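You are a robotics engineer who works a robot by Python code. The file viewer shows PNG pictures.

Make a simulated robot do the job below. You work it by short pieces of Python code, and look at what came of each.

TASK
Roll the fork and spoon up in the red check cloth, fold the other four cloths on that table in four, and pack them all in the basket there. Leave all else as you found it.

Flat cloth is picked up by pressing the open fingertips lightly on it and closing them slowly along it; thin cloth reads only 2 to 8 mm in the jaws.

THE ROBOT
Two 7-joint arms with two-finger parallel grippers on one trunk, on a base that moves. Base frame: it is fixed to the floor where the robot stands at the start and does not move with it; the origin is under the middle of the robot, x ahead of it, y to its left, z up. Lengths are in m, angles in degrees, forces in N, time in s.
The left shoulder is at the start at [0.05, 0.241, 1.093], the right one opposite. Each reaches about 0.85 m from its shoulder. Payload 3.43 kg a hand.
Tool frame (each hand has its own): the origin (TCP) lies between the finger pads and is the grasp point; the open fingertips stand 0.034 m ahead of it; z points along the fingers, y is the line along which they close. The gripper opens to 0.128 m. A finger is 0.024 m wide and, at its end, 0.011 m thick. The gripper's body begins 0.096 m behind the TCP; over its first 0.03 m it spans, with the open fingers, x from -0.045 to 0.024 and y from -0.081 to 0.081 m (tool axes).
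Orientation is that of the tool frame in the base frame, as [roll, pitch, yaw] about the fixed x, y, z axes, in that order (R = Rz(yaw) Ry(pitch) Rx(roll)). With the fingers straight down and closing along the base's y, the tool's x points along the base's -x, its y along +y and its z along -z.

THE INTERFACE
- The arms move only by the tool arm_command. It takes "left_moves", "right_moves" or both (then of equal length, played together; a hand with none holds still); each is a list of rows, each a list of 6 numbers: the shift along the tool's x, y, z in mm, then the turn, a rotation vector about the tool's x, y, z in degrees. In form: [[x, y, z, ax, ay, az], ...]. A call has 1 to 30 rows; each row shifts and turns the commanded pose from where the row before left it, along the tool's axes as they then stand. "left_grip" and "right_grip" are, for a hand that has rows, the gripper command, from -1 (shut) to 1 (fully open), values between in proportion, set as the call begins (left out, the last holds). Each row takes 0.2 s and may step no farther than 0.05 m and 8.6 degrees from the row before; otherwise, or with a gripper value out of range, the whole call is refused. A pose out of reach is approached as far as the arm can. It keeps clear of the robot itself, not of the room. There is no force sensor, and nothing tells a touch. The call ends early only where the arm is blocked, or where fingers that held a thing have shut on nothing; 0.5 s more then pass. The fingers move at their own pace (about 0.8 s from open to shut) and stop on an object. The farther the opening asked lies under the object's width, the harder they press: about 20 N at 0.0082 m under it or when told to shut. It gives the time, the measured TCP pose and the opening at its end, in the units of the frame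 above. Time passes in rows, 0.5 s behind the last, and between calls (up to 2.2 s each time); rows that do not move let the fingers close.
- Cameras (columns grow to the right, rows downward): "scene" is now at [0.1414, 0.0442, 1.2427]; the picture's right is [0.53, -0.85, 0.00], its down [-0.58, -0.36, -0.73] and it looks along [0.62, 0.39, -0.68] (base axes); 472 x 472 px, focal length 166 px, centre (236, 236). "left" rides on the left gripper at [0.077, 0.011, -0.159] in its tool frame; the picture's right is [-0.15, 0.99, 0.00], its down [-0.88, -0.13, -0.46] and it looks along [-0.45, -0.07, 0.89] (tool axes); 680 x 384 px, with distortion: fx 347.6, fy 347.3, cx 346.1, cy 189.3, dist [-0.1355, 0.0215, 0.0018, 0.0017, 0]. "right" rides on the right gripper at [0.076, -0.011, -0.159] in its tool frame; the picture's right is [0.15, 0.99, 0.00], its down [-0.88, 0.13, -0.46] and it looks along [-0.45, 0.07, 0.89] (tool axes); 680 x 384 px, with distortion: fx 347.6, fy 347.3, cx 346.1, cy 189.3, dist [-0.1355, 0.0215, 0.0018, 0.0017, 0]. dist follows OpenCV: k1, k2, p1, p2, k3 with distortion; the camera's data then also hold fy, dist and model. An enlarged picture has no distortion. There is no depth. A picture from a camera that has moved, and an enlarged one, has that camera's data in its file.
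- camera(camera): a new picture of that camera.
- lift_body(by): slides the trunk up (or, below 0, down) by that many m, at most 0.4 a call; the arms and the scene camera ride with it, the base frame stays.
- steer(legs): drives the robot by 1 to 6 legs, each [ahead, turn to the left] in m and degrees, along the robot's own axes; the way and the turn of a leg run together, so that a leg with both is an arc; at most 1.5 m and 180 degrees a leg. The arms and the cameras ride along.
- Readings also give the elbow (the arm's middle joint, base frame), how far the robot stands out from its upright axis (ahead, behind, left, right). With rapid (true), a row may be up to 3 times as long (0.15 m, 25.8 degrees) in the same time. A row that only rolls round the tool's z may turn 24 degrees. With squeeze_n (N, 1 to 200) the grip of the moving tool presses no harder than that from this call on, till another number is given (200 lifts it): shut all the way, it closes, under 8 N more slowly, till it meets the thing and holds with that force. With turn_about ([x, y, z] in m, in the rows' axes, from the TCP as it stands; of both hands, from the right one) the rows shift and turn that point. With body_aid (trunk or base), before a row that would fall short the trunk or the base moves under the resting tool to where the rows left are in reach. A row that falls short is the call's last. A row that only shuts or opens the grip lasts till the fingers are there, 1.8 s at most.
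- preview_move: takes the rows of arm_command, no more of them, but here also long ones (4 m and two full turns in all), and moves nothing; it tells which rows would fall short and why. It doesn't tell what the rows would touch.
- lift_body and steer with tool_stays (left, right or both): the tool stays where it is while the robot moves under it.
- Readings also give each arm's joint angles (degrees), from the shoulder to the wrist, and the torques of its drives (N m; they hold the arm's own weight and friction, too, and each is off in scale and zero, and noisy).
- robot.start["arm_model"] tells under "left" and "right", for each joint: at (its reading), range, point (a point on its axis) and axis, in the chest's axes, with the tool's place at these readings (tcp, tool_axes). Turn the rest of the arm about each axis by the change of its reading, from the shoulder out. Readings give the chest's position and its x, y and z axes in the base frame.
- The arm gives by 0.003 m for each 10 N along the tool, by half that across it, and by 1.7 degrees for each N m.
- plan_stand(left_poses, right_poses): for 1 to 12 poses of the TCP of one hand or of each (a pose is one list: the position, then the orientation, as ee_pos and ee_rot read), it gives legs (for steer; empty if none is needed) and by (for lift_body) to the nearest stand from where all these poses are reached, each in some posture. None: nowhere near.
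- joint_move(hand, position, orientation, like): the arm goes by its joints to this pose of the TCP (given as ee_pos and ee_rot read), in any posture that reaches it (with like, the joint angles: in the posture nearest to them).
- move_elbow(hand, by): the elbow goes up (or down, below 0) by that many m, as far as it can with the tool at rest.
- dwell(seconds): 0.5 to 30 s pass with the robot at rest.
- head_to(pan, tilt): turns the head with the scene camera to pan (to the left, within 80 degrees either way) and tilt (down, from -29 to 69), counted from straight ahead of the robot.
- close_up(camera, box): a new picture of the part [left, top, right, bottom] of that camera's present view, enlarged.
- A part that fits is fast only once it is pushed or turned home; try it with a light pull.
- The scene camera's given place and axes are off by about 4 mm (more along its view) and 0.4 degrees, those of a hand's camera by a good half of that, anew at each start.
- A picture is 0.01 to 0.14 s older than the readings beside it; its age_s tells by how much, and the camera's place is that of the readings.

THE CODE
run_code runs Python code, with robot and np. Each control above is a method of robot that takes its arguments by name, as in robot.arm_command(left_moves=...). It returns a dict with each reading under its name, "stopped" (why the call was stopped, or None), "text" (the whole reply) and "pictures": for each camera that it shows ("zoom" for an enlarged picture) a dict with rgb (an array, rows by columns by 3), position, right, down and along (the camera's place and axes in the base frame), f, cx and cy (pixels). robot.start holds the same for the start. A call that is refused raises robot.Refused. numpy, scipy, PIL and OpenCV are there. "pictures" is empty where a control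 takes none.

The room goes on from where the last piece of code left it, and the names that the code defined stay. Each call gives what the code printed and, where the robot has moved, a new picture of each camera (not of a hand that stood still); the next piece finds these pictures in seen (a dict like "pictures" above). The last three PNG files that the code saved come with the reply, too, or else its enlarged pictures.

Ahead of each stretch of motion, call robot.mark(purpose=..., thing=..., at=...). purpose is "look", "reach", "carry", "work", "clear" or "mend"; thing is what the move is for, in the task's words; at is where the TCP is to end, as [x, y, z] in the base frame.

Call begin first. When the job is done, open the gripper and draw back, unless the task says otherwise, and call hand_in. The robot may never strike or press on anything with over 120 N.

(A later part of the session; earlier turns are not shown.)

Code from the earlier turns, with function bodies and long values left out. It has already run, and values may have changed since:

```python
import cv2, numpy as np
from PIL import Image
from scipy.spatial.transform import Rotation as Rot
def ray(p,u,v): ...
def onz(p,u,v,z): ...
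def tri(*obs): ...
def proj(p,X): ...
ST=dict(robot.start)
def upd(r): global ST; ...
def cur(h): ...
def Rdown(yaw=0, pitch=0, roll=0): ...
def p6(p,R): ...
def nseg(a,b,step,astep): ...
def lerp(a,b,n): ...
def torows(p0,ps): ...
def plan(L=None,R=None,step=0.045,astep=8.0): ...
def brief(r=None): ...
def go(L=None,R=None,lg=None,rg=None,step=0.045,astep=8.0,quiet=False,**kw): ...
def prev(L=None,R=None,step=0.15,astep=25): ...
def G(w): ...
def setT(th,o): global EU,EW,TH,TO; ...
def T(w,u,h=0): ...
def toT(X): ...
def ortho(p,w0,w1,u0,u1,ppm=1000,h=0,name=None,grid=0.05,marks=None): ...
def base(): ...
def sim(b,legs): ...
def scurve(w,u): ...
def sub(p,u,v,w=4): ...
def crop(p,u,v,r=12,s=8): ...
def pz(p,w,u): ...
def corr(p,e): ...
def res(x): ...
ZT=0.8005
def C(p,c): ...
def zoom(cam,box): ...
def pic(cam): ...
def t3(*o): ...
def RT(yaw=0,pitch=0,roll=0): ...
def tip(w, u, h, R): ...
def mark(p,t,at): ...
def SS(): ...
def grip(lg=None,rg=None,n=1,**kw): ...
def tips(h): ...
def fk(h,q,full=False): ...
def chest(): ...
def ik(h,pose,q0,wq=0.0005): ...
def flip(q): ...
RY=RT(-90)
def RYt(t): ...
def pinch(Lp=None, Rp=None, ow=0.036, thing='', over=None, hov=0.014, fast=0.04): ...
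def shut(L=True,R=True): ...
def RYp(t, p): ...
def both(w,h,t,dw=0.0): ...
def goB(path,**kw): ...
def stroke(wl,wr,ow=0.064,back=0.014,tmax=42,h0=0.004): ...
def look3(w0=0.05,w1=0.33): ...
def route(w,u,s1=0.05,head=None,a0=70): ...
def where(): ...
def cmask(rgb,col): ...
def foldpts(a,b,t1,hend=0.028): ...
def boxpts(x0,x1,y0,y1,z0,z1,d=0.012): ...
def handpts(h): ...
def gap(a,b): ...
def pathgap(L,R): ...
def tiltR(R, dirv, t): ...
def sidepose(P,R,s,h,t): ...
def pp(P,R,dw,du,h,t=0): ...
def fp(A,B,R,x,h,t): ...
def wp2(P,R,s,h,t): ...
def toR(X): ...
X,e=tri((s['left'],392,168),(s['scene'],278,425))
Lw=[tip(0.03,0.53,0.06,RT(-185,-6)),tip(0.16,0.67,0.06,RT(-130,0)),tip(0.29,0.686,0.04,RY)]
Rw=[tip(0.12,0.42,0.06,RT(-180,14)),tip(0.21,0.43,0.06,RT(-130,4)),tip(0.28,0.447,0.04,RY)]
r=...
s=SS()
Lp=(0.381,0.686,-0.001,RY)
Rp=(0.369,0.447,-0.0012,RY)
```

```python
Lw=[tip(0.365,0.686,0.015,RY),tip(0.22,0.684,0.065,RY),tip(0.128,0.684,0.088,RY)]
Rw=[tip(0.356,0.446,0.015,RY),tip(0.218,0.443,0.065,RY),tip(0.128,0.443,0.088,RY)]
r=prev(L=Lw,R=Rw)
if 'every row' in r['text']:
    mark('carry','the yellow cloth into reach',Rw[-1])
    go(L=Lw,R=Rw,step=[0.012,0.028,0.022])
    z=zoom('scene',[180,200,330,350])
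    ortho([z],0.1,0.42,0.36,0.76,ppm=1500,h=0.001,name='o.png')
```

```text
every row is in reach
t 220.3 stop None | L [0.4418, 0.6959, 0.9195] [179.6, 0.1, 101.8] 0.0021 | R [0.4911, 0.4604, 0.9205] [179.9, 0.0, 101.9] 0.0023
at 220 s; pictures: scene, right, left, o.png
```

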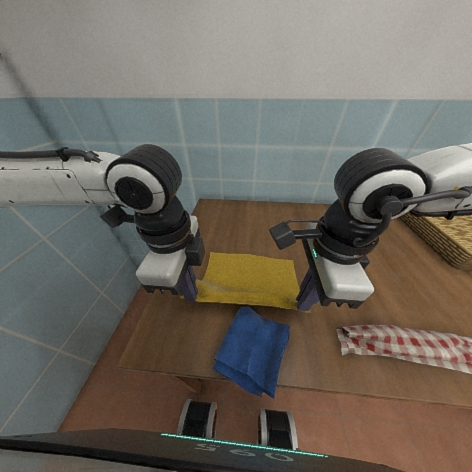

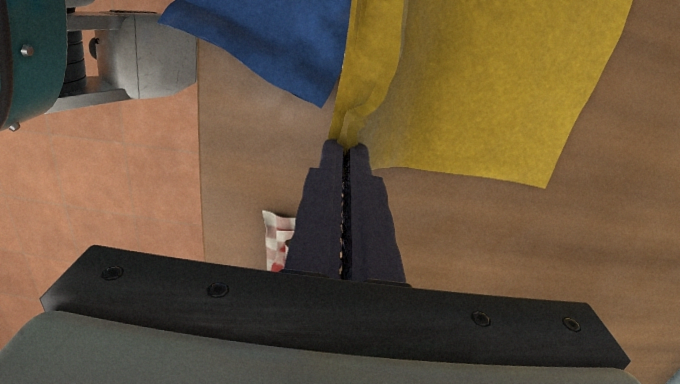

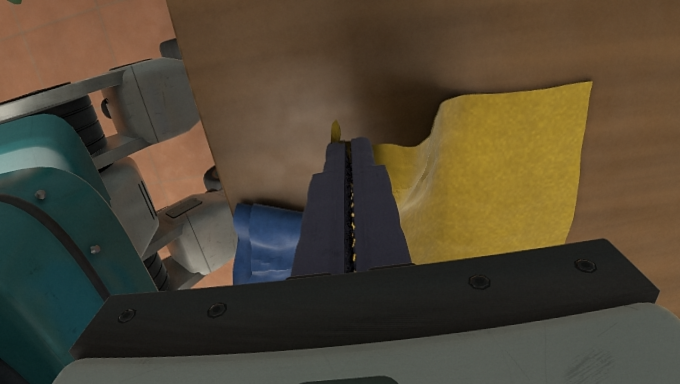

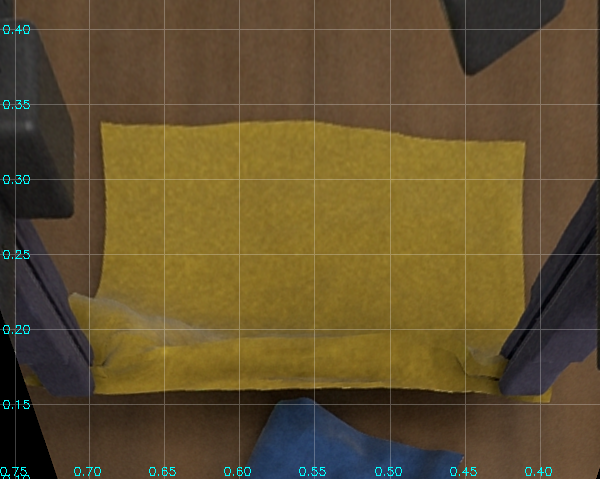

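```python
pts=[(0.114,0.088,0,0.0),(0.155,0.094,-3,0.2),(0.198,0.090,-7,0.5),(0.238,0.064,-11,0.8),(0.268,0.030,-14,1.0)]
Lw=[tip(w+0.005*x,0.684-0.012*x,h,RYt(t)) for w,h,t,x in pts];Rw=[tip(w-0.005*x,0.443-0.013*x,h,RYt(t)) for w,h,t,x in pts]
r=prev(L=Lw,R=Rw)
if 'every row' in r['text']:
    mark('work','fold the yellow cloth in half',Rw[-1])
    go(L=Lw,R=Rw,step=[0.014,0.02,0.02,0.02,0.016])
    l=pic('left');r_=pic('right')
    Image.fromarray(np.hstack([ortho([l],0.14,0.36,0.60,0.76,ppm=2500,h=0.001,grid=0.02),ortho([r_],0.14,0.36,0.36,0.52,ppm=2500,h=0.001,grid=0.02)])).save('o.png')
    z=zoom('scene',[190,220,320,350]);Image.fromarray(z['rgb']).save('a.png')
```

```text
every row is in reach
t 223.7 stop None | L [0.5933, 0.7149, 0.8634] [-165.6, 0.0, 101.8] 0.0021 | R [0.6333, 0.4762, 0.8641] [-166.1, -0.1, 101.5] 0.0023
at 224 s; pictures: scene, right, left, o.png, a.png
```

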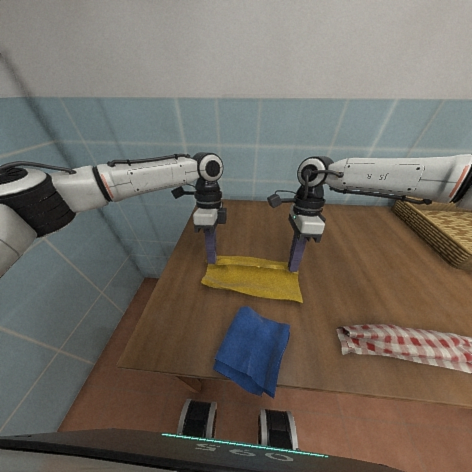

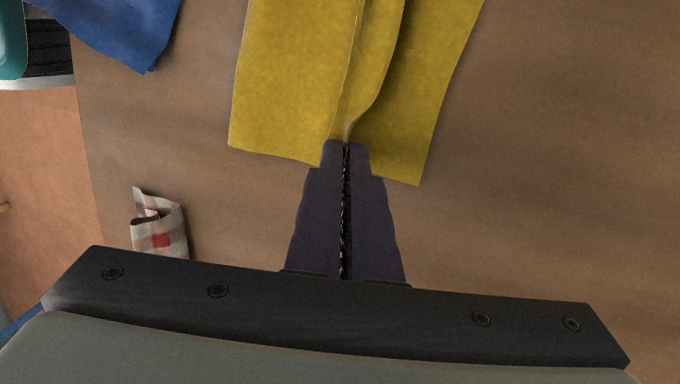

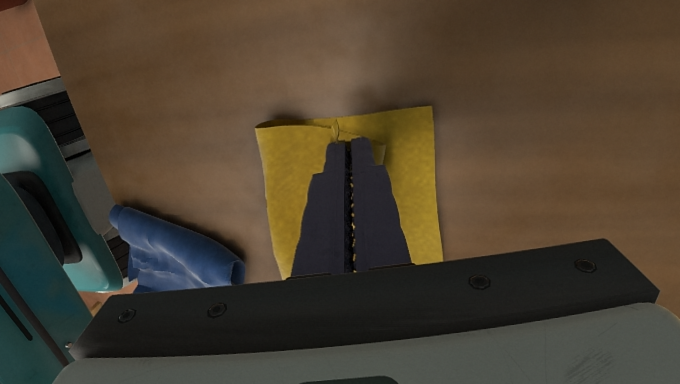

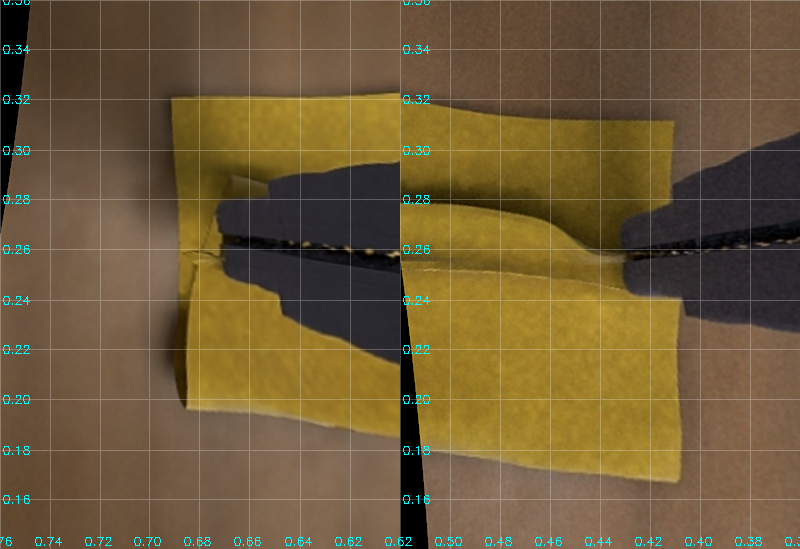

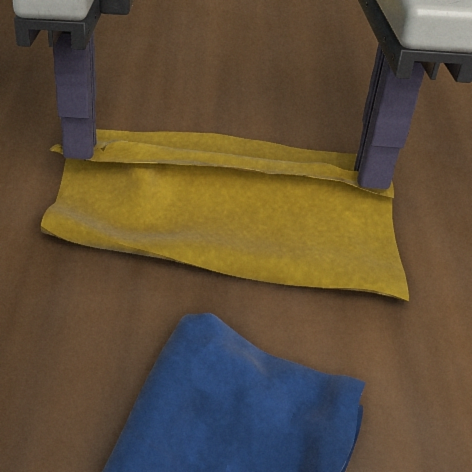

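```python
zl_=zoom('left',[235,90,405,190]);z=zoom('scene',[195,250,245,300])
```

```text
at 224 s; pictures: 337_zoom.png, 338_zoom.png
```

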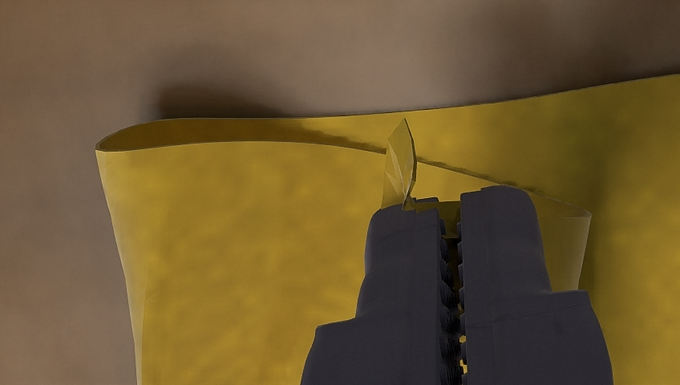

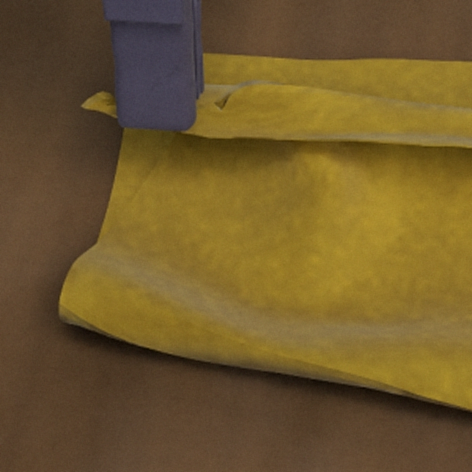

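```python
Lp_=[(0.235,0.07,-10),(0.19,0.102,-5),(0.160,0.108,-2),(0.20,0.108,-6),(0.245,0.085,-10),(0.275,0.05,-13),(0.288,0.028,-14)]
Rp_=[(0.230,0.066,-10),(0.19,0.092,-5),(0.165,0.096,-2),(0.195,0.094,-6),(0.232,0.073,-10),(0.256,0.045,-13),(0.267,0.026,-14)]
Lw=[tip(w,0.674,h,RYt(t)) for w,h,t in Lp_];Rw=[tip(w,0.431,h,RYt(t)) for w,h,t in Rp_]
r=prev(L=Lw,R=Rw)
if 'every row' in r['text']:
    mark('mend','the first fold of the yellow cloth',Rw[-1])
    go(L=Lw,R=Rw,step=0.02)
    l=pic('left');r_=pic('right')
    Image.fromarray(np.hstack([ortho([l],0.14,0.36,0.60,0.76,ppm=2500,h=0.001,grid=0.02),ortho([r_],0.14,0.36,0.36,0.52,ppm=2500,h=0.001,grid=0.02)])).save('o.png')
    z=zoom('scene',[190,220,320,350]);Image.fromarray(z['rgb']).save('a.png')
```

```text
every row is in reach
t 227.9 stop None | L [0.6088, 0.7202, 0.8618] [-166.3, 0.1, 102.0] 0.0021 | R [0.6385, 0.4783, 0.8596] [-166.0, 0.1, 102.1] 0.0023
at 228 s; pictures: scene, right, left, o.png, a.png
```

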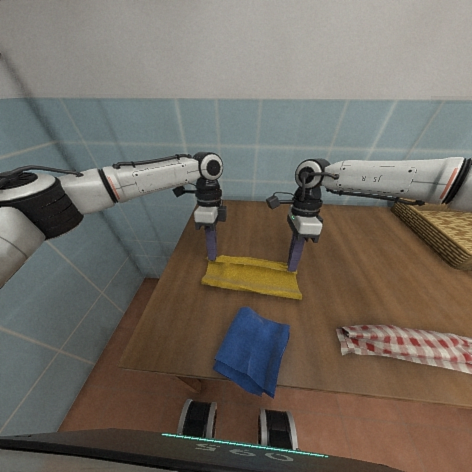

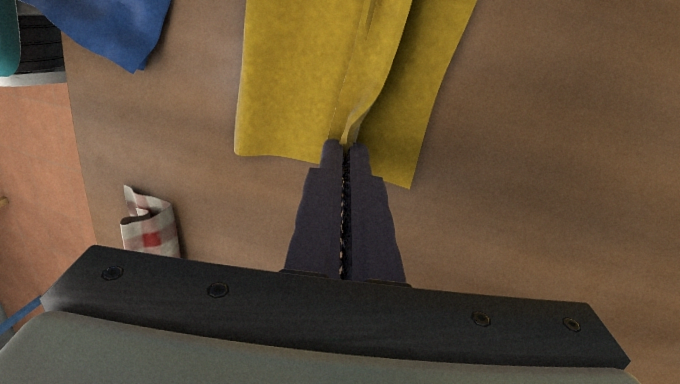

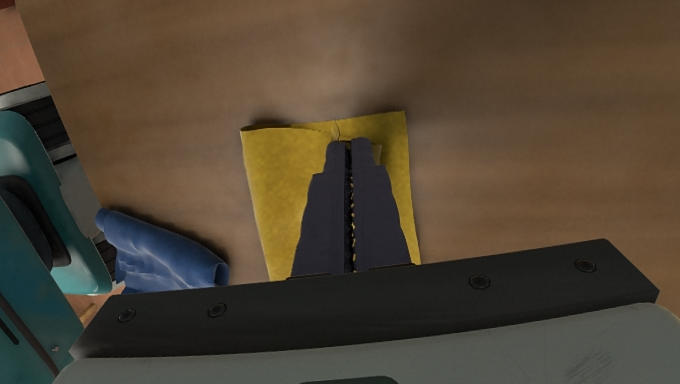

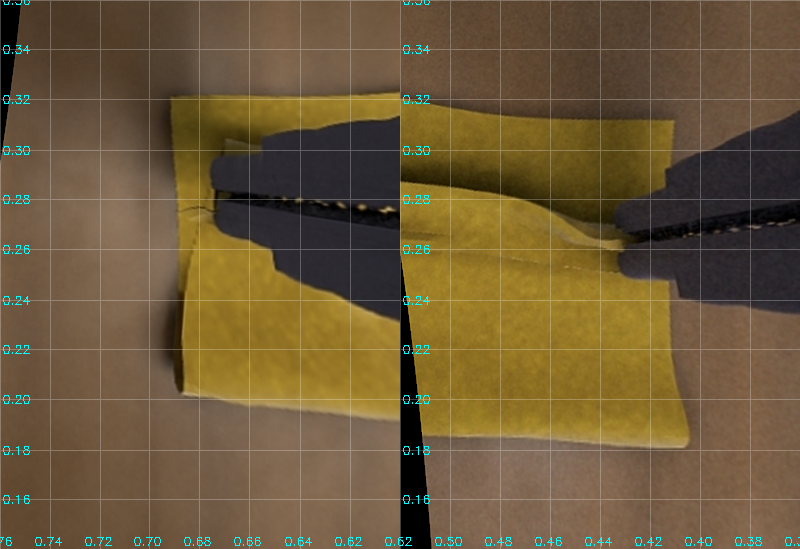

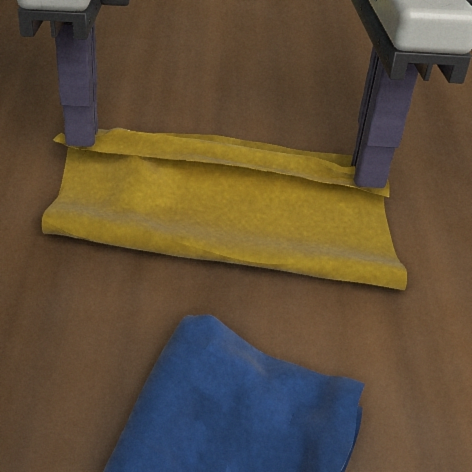

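```python
Lp_=[(0.235,0.066,-10),(0.19,0.098,-5),(0.160,0.104,-2),(0.190,0.088,-5),(0.230,0.050,-10),(0.262,0.022,-13)]
Rp_=[(0.228,0.060,-10),(0.19,0.090,-5),(0.162,0.096,-2),(0.190,0.084,-5),(0.228,0.048,-10),(0.258,0.021,-13)]
Lw=[tip(w,0.674,h,RYt(t)) for w,h,t in Lp_];Rw=[tip(w,0.432,h,RYt(t)) for w,h,t in Rp_]
r=prev(L=Lw,R=Rw)
if 'every row' in r['text']:
    mark('mend','the first fold of the yellow cloth',Rw[-1])
    go(L=Lw,R=Rw,step=0.02)
    l=pic('left');r_=pic('right')
    Image.fromarray(np.hstack([ortho([l],0.14,0.36,0.60,0.76,ppm=2500,h=0.001,grid=0.02),ortho([r_],0.14,0.36,0.36,0.52,ppm=2500,h=0.001,grid=0.02)])).save('o.png')
    z=zoom('scene',[190,220,320,350]);Image.fromarray(z['rgb']).save('a.png')
```

```text
every row is in reach
t 231.8 stop None | L [0.5837, 0.716, 0.8561] [-166.7, 0.3, 101.9] 0.0021 | R [0.6284, 0.4772, 0.8544] [-166.9, 0.3, 101.7] 0.0023
at 232 s; pictures: scene, right, left, o.png, a.png
```

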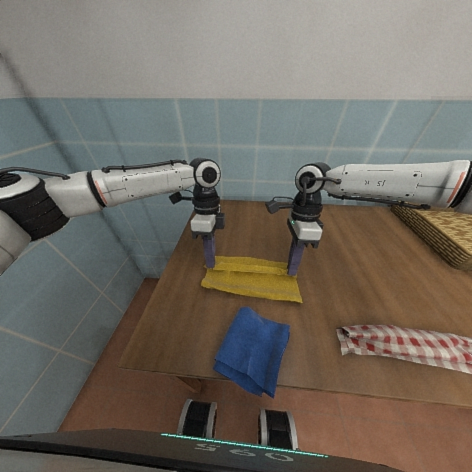

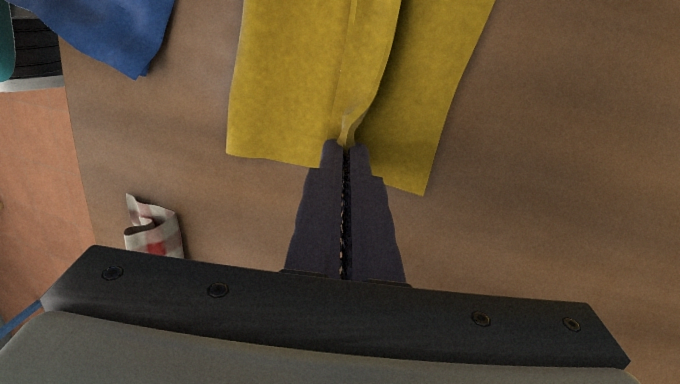

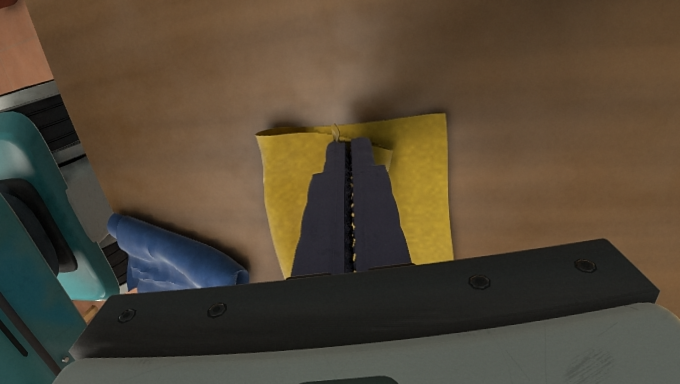

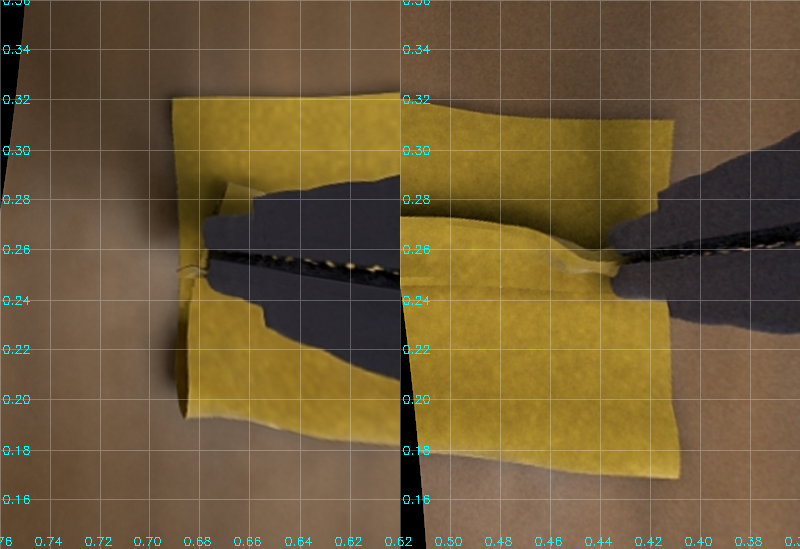

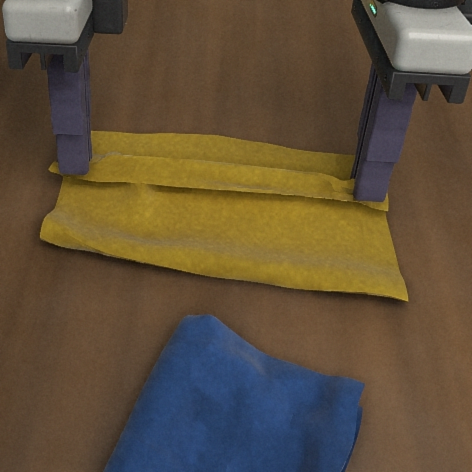

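```python
Lw=[tip(0.272,0.672,0.013,RYt(-8))];Rw=[tip(0.270,0.433,0.012,RYt(-8))]
mark('work','fold the yellow cloth in half',Rw[-1])
go(L=Lw,R=Rw,step=0.012)
go(L=[tip(0.272,0.672,0.014,RYt(-5)),tip(0.270,0.672,0.016,RYt(0))],R=[tip(0.270,0.433,0.013,RYt(-5)),tip(0.268,0.433,0.015,RYt(0))],lg=G(0.068),rg=G(0.064),squeeze_n=20)
l=pic('left');r_=pic('right')
Image.fromarray(np.hstack([ortho([l],0.14,0.36,0.60,0.76,ppm=2500,h=0.006,grid=0.02),ortho([r_],0.14,0.36,0.36,0.52,ppm=2500,h=0.006,grid=0.02)])).save('o.png')
z=zoom('scene',[190,220,320,350]);Image.fromarray(z['rgb']).save('a.png')
```

```text
t 232.8 stop None | L [0.5902, 0.7156, 0.8473] [-172.0, -0.2, 102.0] 0.0021 | R [0.6379, 0.4797, 0.8453] [-171.9, 0.0, 102.0] 0.0023
t 233.9 stop None | L [0.583, 0.7126, 0.8498] [179.8, -0.3, 101.6] 0.0684 | R [0.6304, 0.4782, 0.8497] [179.8, 0.0, 101.6] 0.0642
at 234 s; pictures: scene, right, left, o.png, a.png
```

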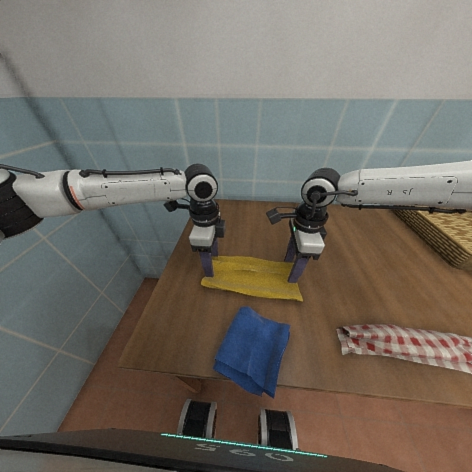

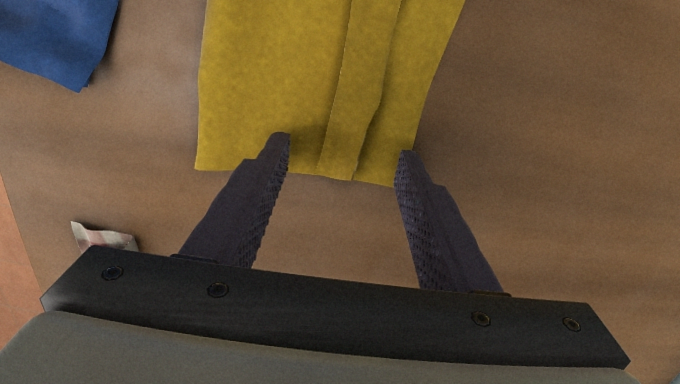

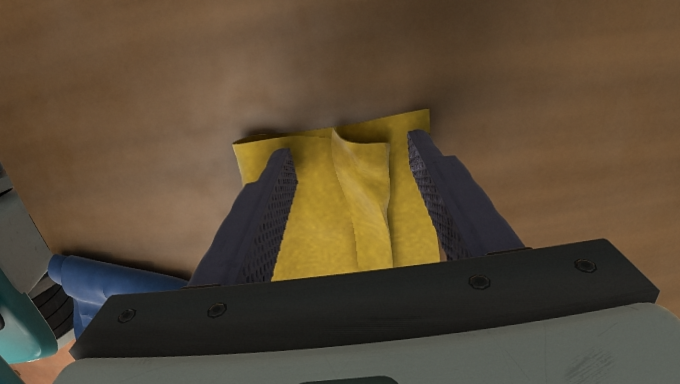

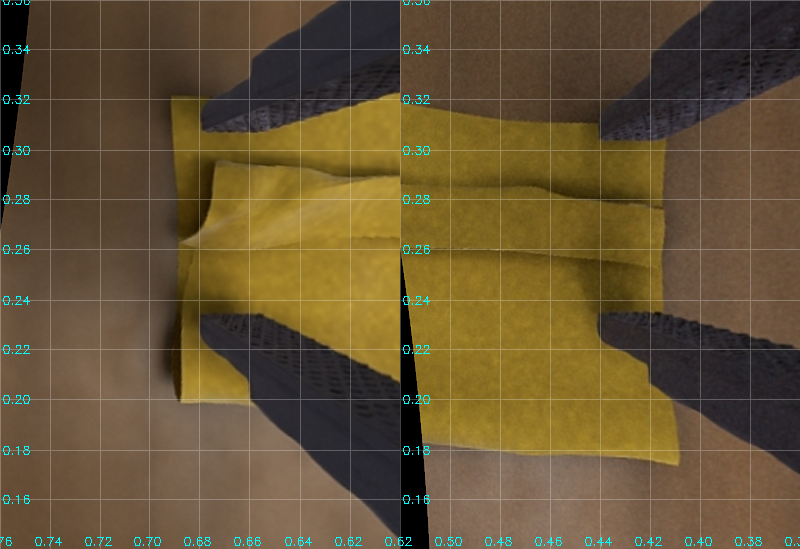

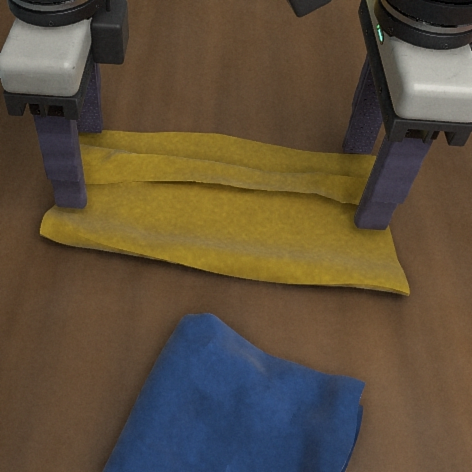

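```python
Lw=[tip(0.277,0.667,0.005,RYt(1)),tip(0.352,0.672,0.005,RYt(1)),tip(0.358,0.672,0.03,RY)]
Rw=[tip(0.272,0.438,0.005,RYt(1)),tip(0.338,0.433,0.005,RYt(1)),tip(0.344,0.433,0.03,RY)]
r=prev(L=Lw,R=Rw)
if 'every row' in r['text']:
    mark('work','smooth the edge of the yellow cloth',Rw[-1])
    go(L=Lw,R=Rw,step=[0.007,0.013,0.02])
    l=pic('left');r_=pic('right');z=zoom('scene',[190,220,320,350])
    Image.fromarray(np.hstack([ortho([l],0.14,0.36,0.60,0.76,ppm=2500,h=0.003,grid=0.02),ortho([z],0.14,0.36,0.36,0.76,ppm=2500,h=0.003,grid=0.02)])).save('o.png')
    Image.fromarray(z['rgb']).save('a.png')
```

```text
every row is in reach
t 236.4 stop None | L [0.6702, 0.7308, 0.8643] [179.8, 0.2, 101.6] 0.0684 | R [0.7048, 0.4953, 0.8642] [-179.9, -0.1, 102.1] 0.0642
at 236 s; pictures: scene, right, left, o.png, a.png
```

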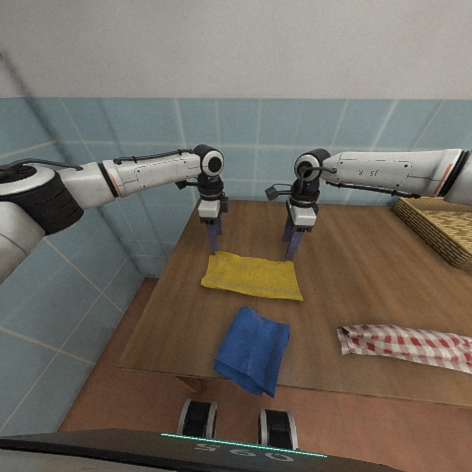

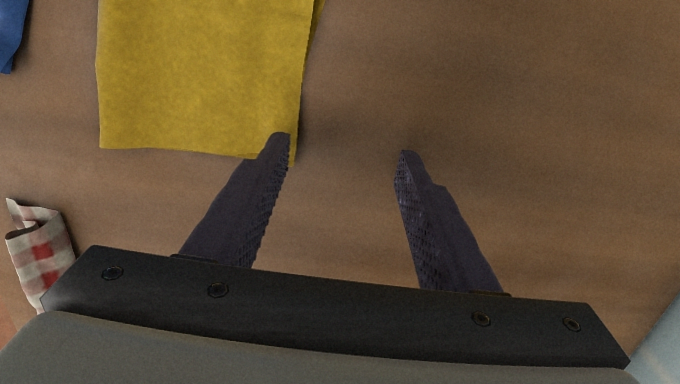

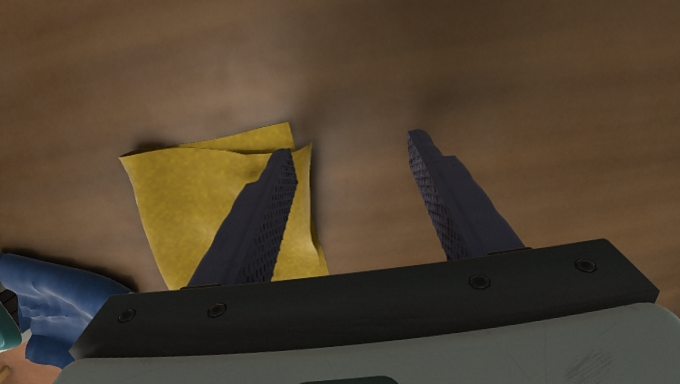

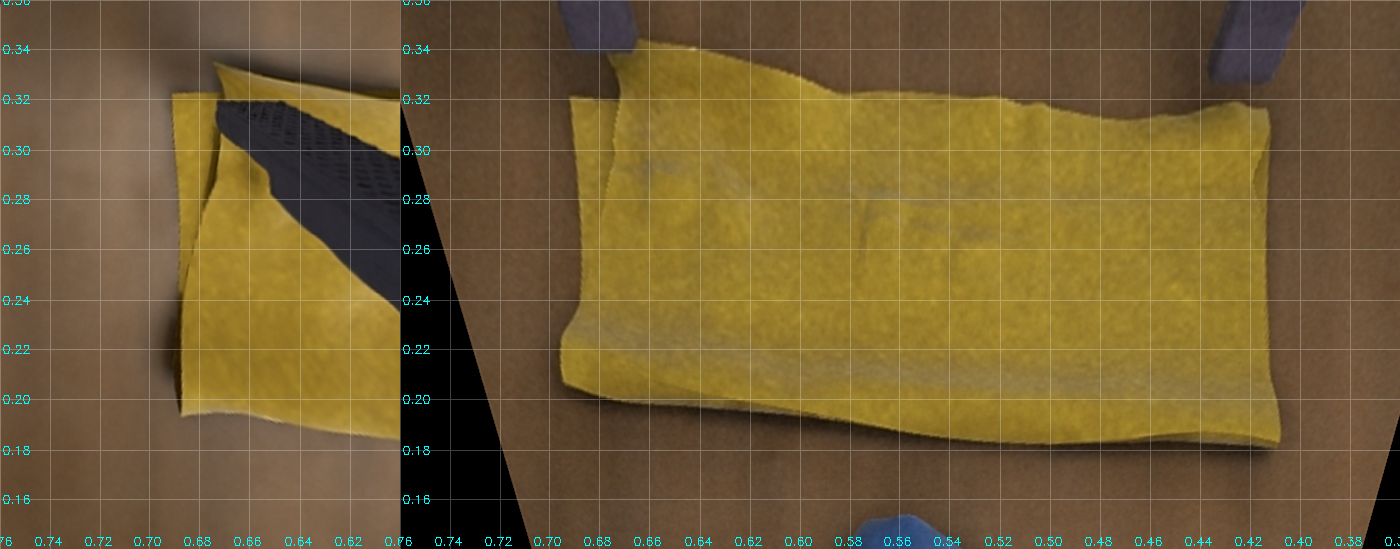

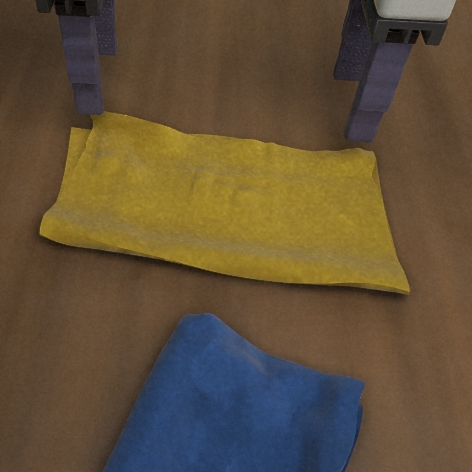

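```python
dv=np.array([-0.03,-1.0])
def second(An,Af,Bn,Bf,pn,pf,yaw,tn=2.5,tf=2.0):
    Rn,Rf=RT(yaw,pn),RT(yaw,pf)
    cn_,cf_=0.012*abs(np.sin(np.radians(pn))),0.012*abs(np.sin(np.radians(pf)))
    dn=tiltR(Rn,-dv,tn);df=tiltR(Rf,-dv,tf)
    L=np.linalg.norm(np.array(Bn)-An)/2
    pts=[(0.02,0.010,0),(0.10,0.2*L+0.004,1),(0.28,0.56*L,3),(0.46,0.88*L,5),(0.56,0.84*L,6),(0.76,0.48*L+0.003,8),(0.96,0.017,9)]
    return dict(Rn=Rn,Rf=Rf,dn=dn,df=df,cn=cn_,cf=cf_,
      fn=[fp(np.array(An),np.array(Bn),Rn,x,h+cn_,t) for x,h,t in pts],ff=[fp(np.array(Af),np.array(Bf),Rf,x,h+cf_,t) for x,h,t in pts])
An,Af=np.array([0.216,0.666]),np.array([0.303,0.663]);Bn,Bf=np.array([0.203,0.475]),np.array([0.292,0.475])
for pn,pf in[(-17,9),(-20,6)]:
    F=second(An,Af,Bn,Bf,pn,pf,-181)
    Lw=[tip(0.29,0.69,0.06,RT(-130,-6)),tip(0.215,0.67,0.045,F['dn']),tip(*An,0.02,F['dn']),tip(*An,0.004,F['dn'])]
    Rw=[tip(0.335,0.48,0.055,RT(-135,3)),tip(0.308,0.64,0.04,F['df']),tip(*Af,0.018,F['df']),tip(*Af,0.002,F['df'])]
    endL=[tip(0.2,0.39,0.012,F['Rn'])];endR=[tip(0.29,0.39,0.012,F['Rf'])]
    print(pathgap(Lw+F['fn'],Rw+F['ff']));prev(L=Lw+F['fn']+endL,R=Rw+F['ff']+endR)
```

```text
[np.float64(0.021), np.float64(0.002), np.float64(0.003), np.float64(0.006), np.float64(0.004), np.float64(0.004), np.float64(0.004), np.float64(0.003), np.float64(0.003), np.float64(0.002), np.float64(0.002)]
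left hand would fall short: row 15 (row 15: the arm would meet the robot's body; short by 0.011 m and 1.0 degrees; no clear posture reaches the last pose from here; it does with the tool turned by [-8.0, -12.0, -3.0] degrees about the base axes; with body_aid the robot looks for a place from which the rows are in reach)
right hand would fall short: row 5, 6, 7, 8 (row 5: the arm would meet the robot's body; short by 0.009 m and 3.0 degrees; another posture of the arm reaches the last pose; with body_aid the robot looks for a place from which the rows are in reach)
[np.float64(0.021), np.float64(0.002), np.float64(0.005), np.float64(0.008), np.float64(0.007), np.float64(0.007), np.float64(0.007), np.float64(0.007), np.float64(0.006), np.float64(0.006), np.float64(0.006)]
left hand would fall short: row 15 (row 15: the arm would meet the robot's body; short by 0.011 m and 1.0 degrees; no clear posture reaches the last pose from here; it does with the tool turned by [-8.0, -12.0, -4.0] degrees about the base axes; with body_aid the robot looks for a place from which the rows are in reach)
right hand would fall short: row 6, 7 (row 6: the arm would meet the robot's body; short by 0.027 m and 0.0 degrees; another posture of the arm reaches the last pose; with body_aid the robot looks for a place from which the rows are in reach)
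at 236 s; pictures: scene
```

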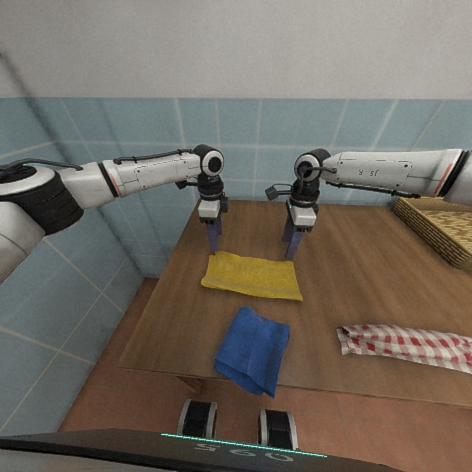

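```python
def asif(poses,dw=0,du=0,dth=0,dz=0):
    # poses as they would lie relative to the robot after a base shift (dw,du), turn dth, trunk lift dz
    c=np.array([*ST['chest position'][:2],0]);c2=c+dw*EW+du*EU;Rz=Rot.from_euler('z',-dth,degrees=True)
    return [(Rz.apply(p-c2)+c-np.array([0,0,dz]),Rz*R) for p,R in poses]
def pv(L=None,R=None):
    rows=plan(L,R,0.1,20);return robot.preview_move(**{h+'_moves':rows[h] for h in rows})['text'][:170]
print(ST['right_joint angles'],ST['right_elbow'])
for kw in[dict(),dict(dth=4),dict(dth=8),dict(dz=-0.05),dict(dz=0.05)]:
  for pn,pf in[(-20,6),(-26,0)]:
    F=second(An,Af,Bn,Bf,pn,pf,-181)
    Lw=[tip(0.29,0.69,0.06,RT(-130,-6)),tip(0.215,0.67,0.045,F['dn']),tip(*An,0.004,F['dn'])]
    Rw=[tip(0.335,0.48,0.055,RT(-135,3)),tip(0.308,0.64,0.04,F['df']),tip(*Af,0.002,F['df'])]
    Lw+=[tip(*Bn,0.016,tiltR(RT(-181,-8),dv,8)),tip(0.2,0.39,0.012,RT(-181,-6))];Rw+=[tip(*Bf,0.018,tiltR(RT(-181,18),dv,8)),tip(0.29,0.39,0.012,RT(-181,20))]
    print(kw,pn,pf,pv(asif(Lw,**kw),asif(Rw,**kw)))
```

```text
[103.8, 21.8, -111.1, 73.5, -72.8, 78.9, -42.5] [0.539, 0.25, 1.152]
{} -20 6 left hand would fall short: row 10 (row 10: the arm would meet the robot's body; short by 0.011 m and 1.0 degrees; no clear posture reaches the last pose from here; it do
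{} -26 0 left hand would fall short: row 10 (row 10: the arm would meet the robot's body; short by 0.011 m and 1.0 degrees; no clear posture reaches the last pose from here; it do
{'dth': 4} -20 6 left hand would fall short: row 10 (row 10: the arm would meet the robot's body; short by 0.053 m and 5.0 degrees; no clear posture reaches the last pose from here; it do
{'dth': 4} -26 0 left hand would fall short: row 10 (row 10: the arm would meet the robot's body; short by 0.053 m and 5.0 degrees; no clear posture reaches the last pose from here; it do
{'dth': 8} -20 6 left hand would fall short: row 9, 10 (row 9: the arm would meet the robot's body; short by 0.008 m and 1.0 degrees; no clear posture reaches the last pose from here; it 
{'dth': 8} -26 0 left hand would fall short: row 9, 10 (row 9: the arm would meet the robot's body; short by 0.008 m and 1.0 degrees; no clear posture reaches the last pose from here; it 
{'dz': -0.05} -20 6 left hand would fall short: row 10 (row 10: the arm would meet the robot's body; short by 0.013 m and 1.0 degrees; no clear posture reaches the last pose from here; it do
{'dz': -0.05} -26 0 left hand would fall short: row 10 (row 10: the arm would meet the robot's body; short by 0.013 m and 1.0 degrees; no clear posture reaches the last pose from here; it do
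{'dz': 0.05} -20 6 left hand would fall short: row 10 (row 10: the arm would meet the robot's body; short by 0.015 m and 2.0 degrees; no clear posture reaches the last pose from here; it do
{'dz': 0.05} -26 0 left hand would fall short: row 10 (row 10: the arm would meet the robot's body; short by 0.015 m and 2.0 degrees; no clear posture reaches the last pose from here; it do
at 236 s; pictures: scene
```

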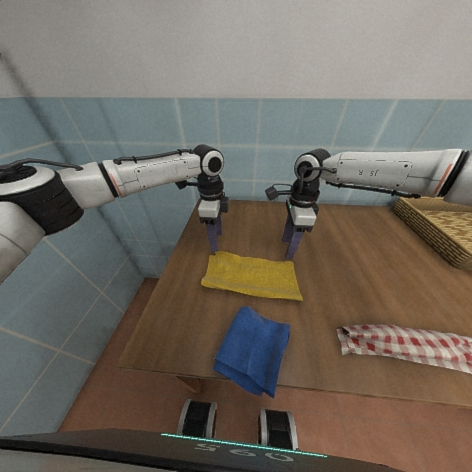

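```python
def pv(L=None,R=None):
    rows=plan(L,R,0.1,20);t=robot.preview_move(**{h+'_moves':rows[h] for h in rows})['text'];return ' || '.join(x[:125] for x in t.split('\n'))
for kw in[dict(),dict(dth=3),dict(dz=-0.04),dict(dz=0.04)]:
  for pn,pf in[(-20,6),(-26,0)]:
    F=second(An,Af,Bn,Bf,pn,pf,-181)
    Lw=[tip(0.29,0.69,0.06,RT(-130,-6)),tip(0.215,0.67,0.045,F['dn']),tip(*An,0.004,F['dn'])]
    Rw=[tip(0.335,0.48,0.055,RT(-135,3)),tip(0.308,0.64,0.04,F['df']),tip(*Af,0.002,F['df'])]
    Lw+=[tip(*Bn,0.016,tiltR(RT(-181,-8),dv,8)),tip(0.2,0.415,0.012,RT(-181,-8))];Rw+=[tip(*Bf,0.018,tiltR(RT(-181,18),dv,8)),tip(0.29,0.415,0.012,RT(-181,18))]
    print(kw,pn,pf,pv(asif(Lw,**kw),asif(Rw,**kw)))
```

```text
{} -20 6 right hand would fall short: row 7 (row 7: the arm would meet the robot's body; short by 0.021 m and 0.0 degrees; another pos
{} -26 0 every row is in reach
{'dth': 3} -20 6 every row is in reach
{'dth': 3} -26 0 every row is in reach
{'dz': -0.04} -20 6 right hand would fall short: row 7 (row 7: the arm would meet the robot's body; short by 0.022 m and 0.0 degrees; another pos
{'dz': -0.04} -26 0 every row is in reach
{'dz': 0.04} -20 6 right hand would fall short: row 7 (row 7: the arm would meet the robot's body; short by 0.022 m and 0.0 degrees; another pos
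{'dz': 0.04} -26 0 every row is in reach
at 236 s; pictures: scene
```

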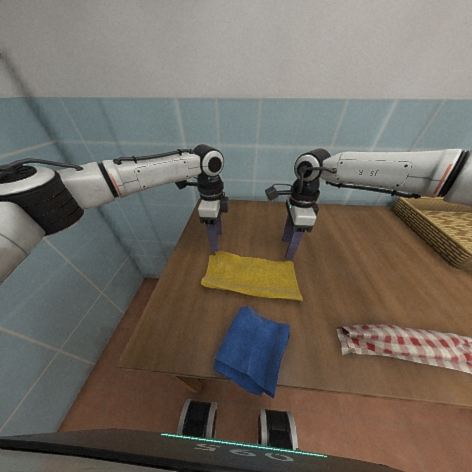

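```python
F=second(An,Af,Bn,Bf,-24,1,-181)
Lw=[tip(0.29,0.69,0.06,RT(-130,-8)),tip(0.215,0.67,0.045,F['dn']),tip(*An,0.02,F['dn']),tip(*An,0.0038,F['dn'])]
Rw=[tip(0.335,0.48,0.055,RT(-135,0)),tip(0.308,0.64,0.04,F['df']),tip(*Af,0.016,F['df']),tip(*Af,0.0,F['df'])]
t=pv(Lw,Rw);print(t,pathgap(Lw,Rw))
if 'every row' in t:
    mark('reach','the left edge of the yellow cloth',Rw[-1])
    go(L=Lw,R=Rw,lg=G(0.050),rg=G(0.044),step=[0.04,0.04,0.015,0.007])
    print(tips('left'),tips('right'))
    zl_=zoom('left',[200,20,500,240]);zr=zoom('right',[200,40,500,260])
```

```text
every row is in reach [np.float64(0.022), np.float64(0.002), np.float64(0.003), np.float64(0.005)]
t 240.6 stop None | L [0.5178, 0.6936, 0.8383] [177.6, -24.0, 12.3] 0.0503 | R [0.6181, 0.7122, 0.8361] [177.8, 0.9, 10.7] 0.0443
[0.2156 0.6651 0.0068] [0.3032 0.6627 0.0016]
at 241 s; pictures: scene, right, left, 388_zoom.png, 389_zoom.png
```

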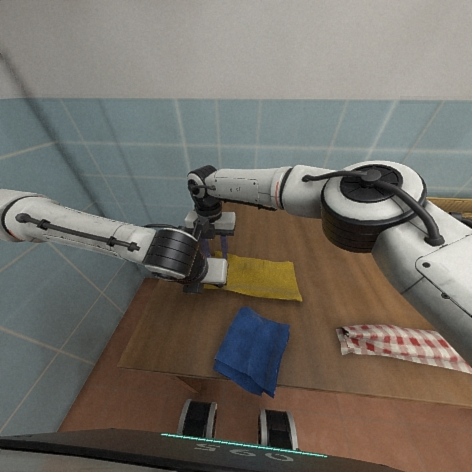

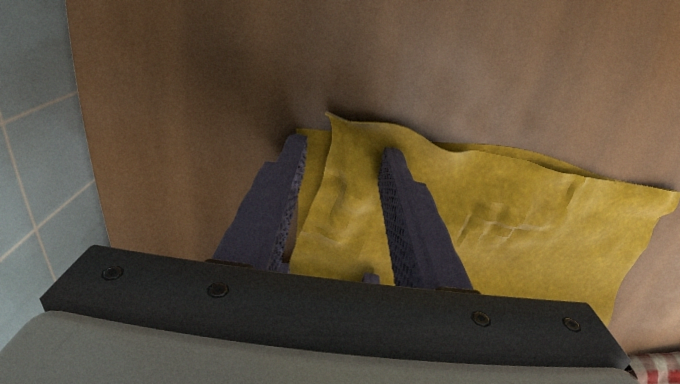

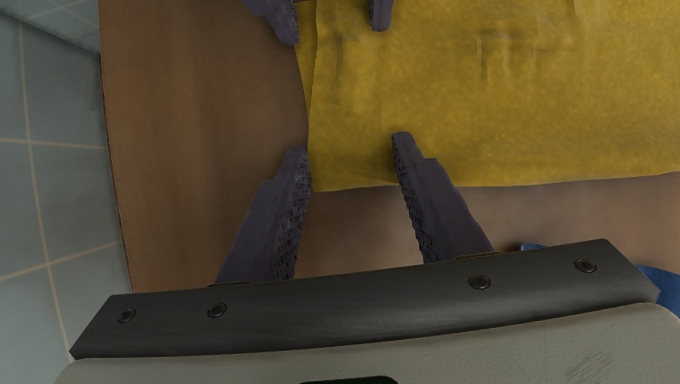

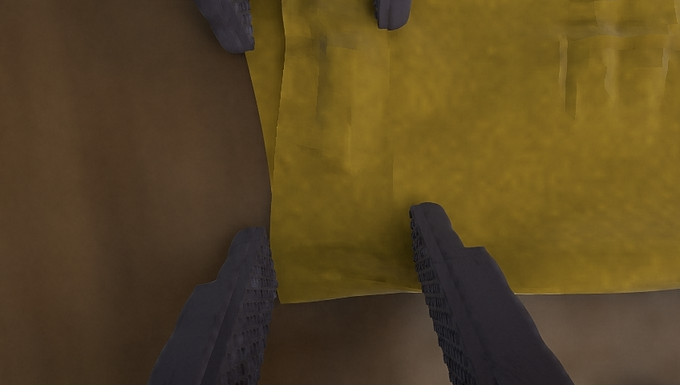

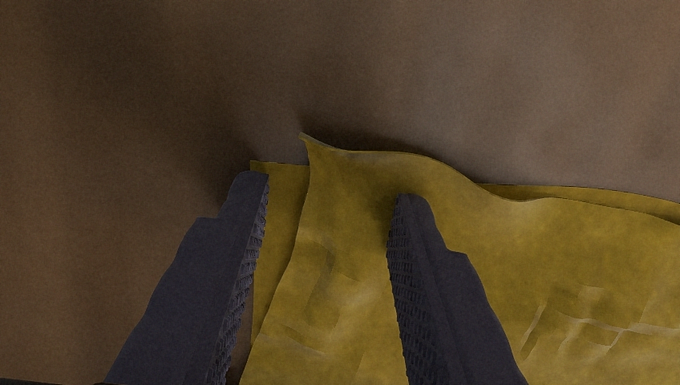

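```python
shut()
zl_=zoom('left',[200,20,500,240]);zr=zoom('right',[200,40,500,260])
z=zoom('scene',[190,220,320,350]);ortho([z],0.14,0.36,0.36,0.76,ppm=2000,h=0.003,grid=0.02,name='o.png')
Image.fromarray(np.hstack([zl_['rgb'],zr['rgb']])).save('a.png')
```

```text
t 245.1 stop None | L [0.5182, 0.6941, 0.8387] [177.5, -24.0, 12.2] 0.008 | R [0.6179, 0.7121, 0.8358] [177.9, 0.8, 10.7] 0.0042
at 245 s; pictures: scene, right, left, o.png, a.png
```

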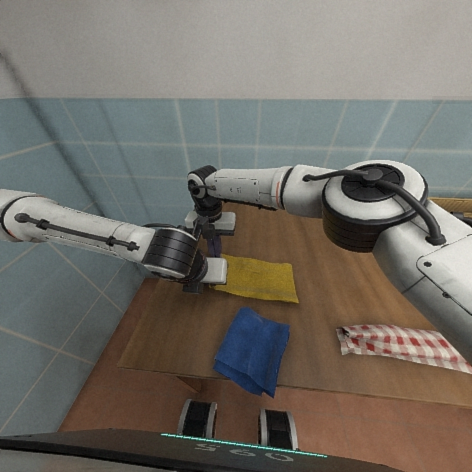

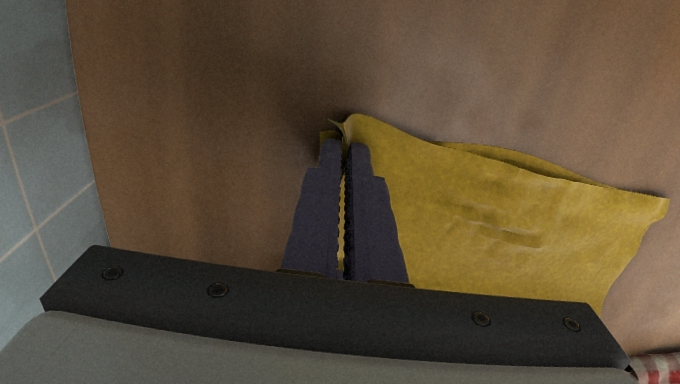

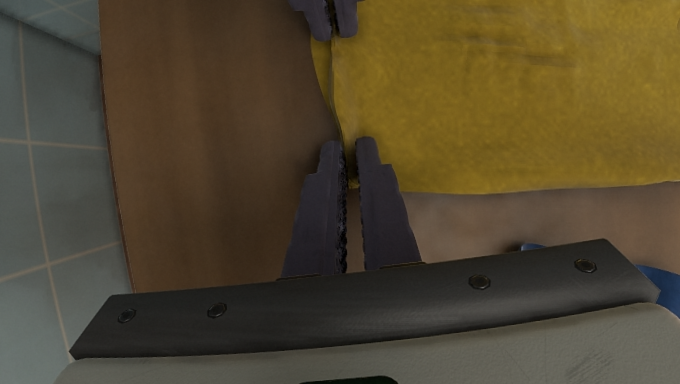

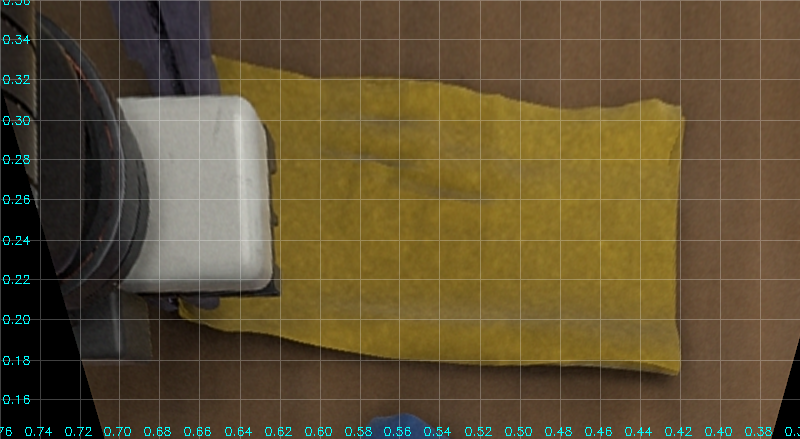

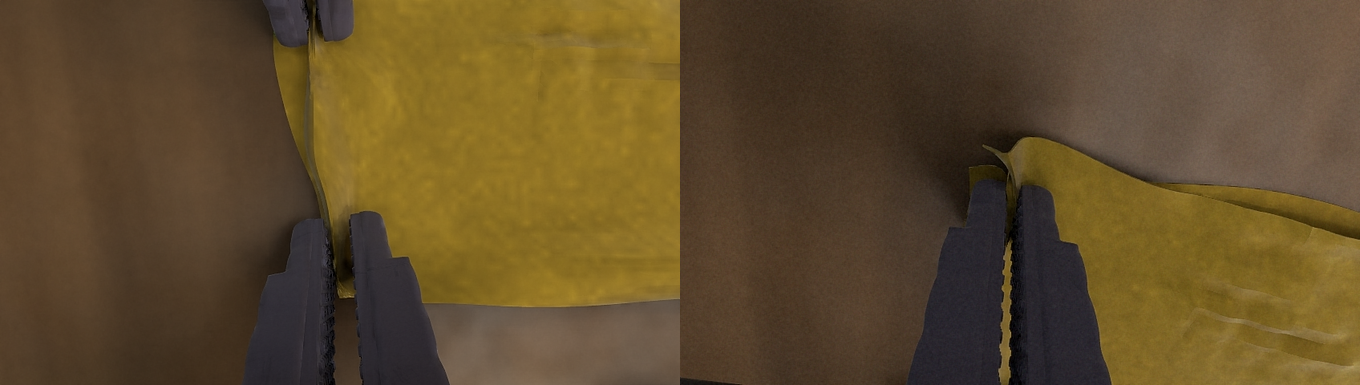

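```python
An,Af=tips('left')[:2],tips('right')[:2];Bn,Bf=np.array([0.194,0.465]),np.array([0.283,0.464])
dv=np.array([-0.06,-1.0])
def sidefold(An,Af,Bn,Bf,p0,p1,yaw,tend=8):
    L=np.linalg.norm(np.array(Bn)-An)/2
    pts=[(0.02,0.010),(0.10,0.2*L+0.003),(0.28,0.56*L),(0.46,0.88*L),(0.56,0.84*L),(0.76,0.48*L+0.002),(0.93,0.14*L+0.006),(1.0,0.014)]
    N=[];Fa=[]
    for x,h in pts:
        pn,pf=[a+(b-a)*x for a,b in zip(p0,p1)]
        N.append(fp(An,Bn,RT(yaw,pn),x,h+0.012*abs(np.sin(np.radians(pn))),tend*x));Fa.append(fp(Af,Bf,RT(yaw,pf),x,h+0.012*abs(np.sin(np.radians(pf))),tend*x))
    return N,Fa
Lw,Rw=sidefold(An,Af,Bn,Bf,(-24,1),(-9,17),-183)
t=pv(Lw,Rw);print(t,pathgap(Lw,Rw))
if 'every row' in t:
    mark('work','fold the yellow cloth in four',Rw[-1])
    go(L=Lw[:5],R=Rw[:5],lg=-1,rg=-1,squeeze_n=16,step=[0.005,0.012,0.018,0.018,0.018])
    z=zoom('scene',[190,220,320,350])
```

```text
every row is in reach [np.float64(0.002), np.float64(0.0), np.float64(0.001), np.float64(0.002), np.float64(0.001), np.float64(0.003), np.float64(0.001), np.float64(0.001)]
t 248.2 stop None | L [0.5342, 0.5789, 0.9185] [-175.0, -15.3, 7.5] 0.003 | R [0.6365, 0.5979, 0.9184] [-175.3, 10.5, 9.4] 0.0032
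at 248 s; pictures: scene, right, left, 398_zoom.png
```

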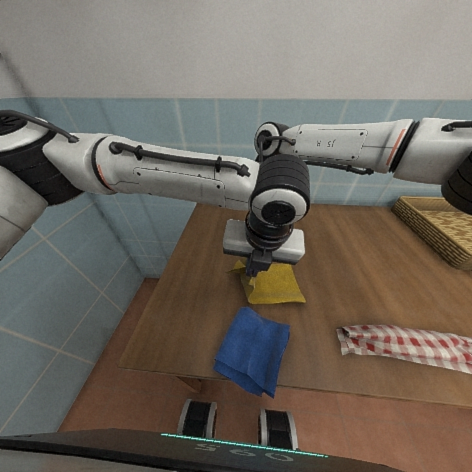

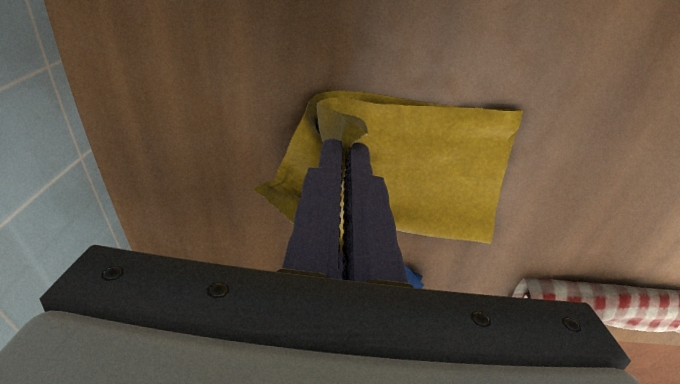

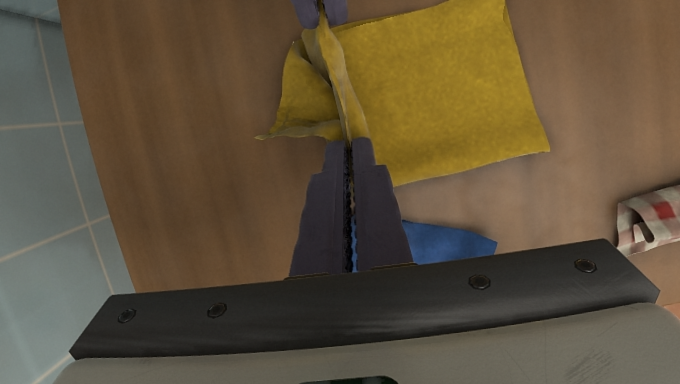

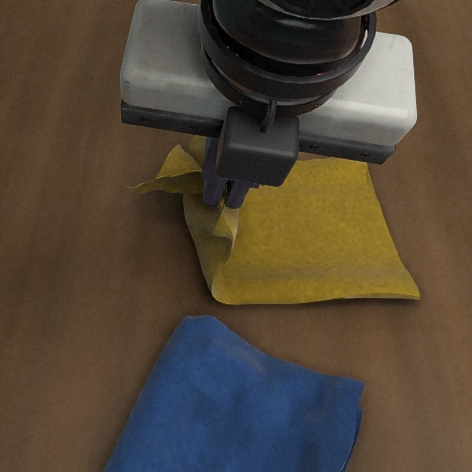

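```python
Lb=Lw[:4][::-1];Rb=Rw[:4][::-1]
Lb=Lb[:3]+[tip(An[0],An[1]+0.006,0.014,RT(-183,-24))];Rb=Rb[:3]+[tip(Af[0]-0.002,Af[1]+0.002,0.009,RT(-183,0))]
t=pv(Lb,Rb);print(t,pathgap(Lb,Rb))
if 'every row' in t:
    mark('mend','the yellow cloth (lay the edge back)',Rb[-1])
    go(L=Lb,R=Rb,step=0.02)
    zr=zoom('right',[200,40,500,260]);zl_=zoom('left',[200,0,500,220])
    Image.fromarray(np.hstack([ortho([p],0.17,0.37,0.60,0.76,ppm=2500,h=0.002,grid=0.02) for p in(pic('left'),pic('right'))])).save('o.png')
    Image.fromarray(np.hstack([zl_['rgb'],zr['rgb']])).save('a.png')
```

```text
every row is in reach [np.float64(0.002), np.float64(0.003), np.float64(0.0), np.float64(0.001)]
t 250.9 stop None | L [0.5174, 0.6993, 0.8447] [179.8, -23.9, 8.8] 0.003 | R [0.6159, 0.7119, 0.8438] [179.9, -0.5, 9.0] 0.003
at 251 s; pictures: scene, right, left, o.png, a.png
```

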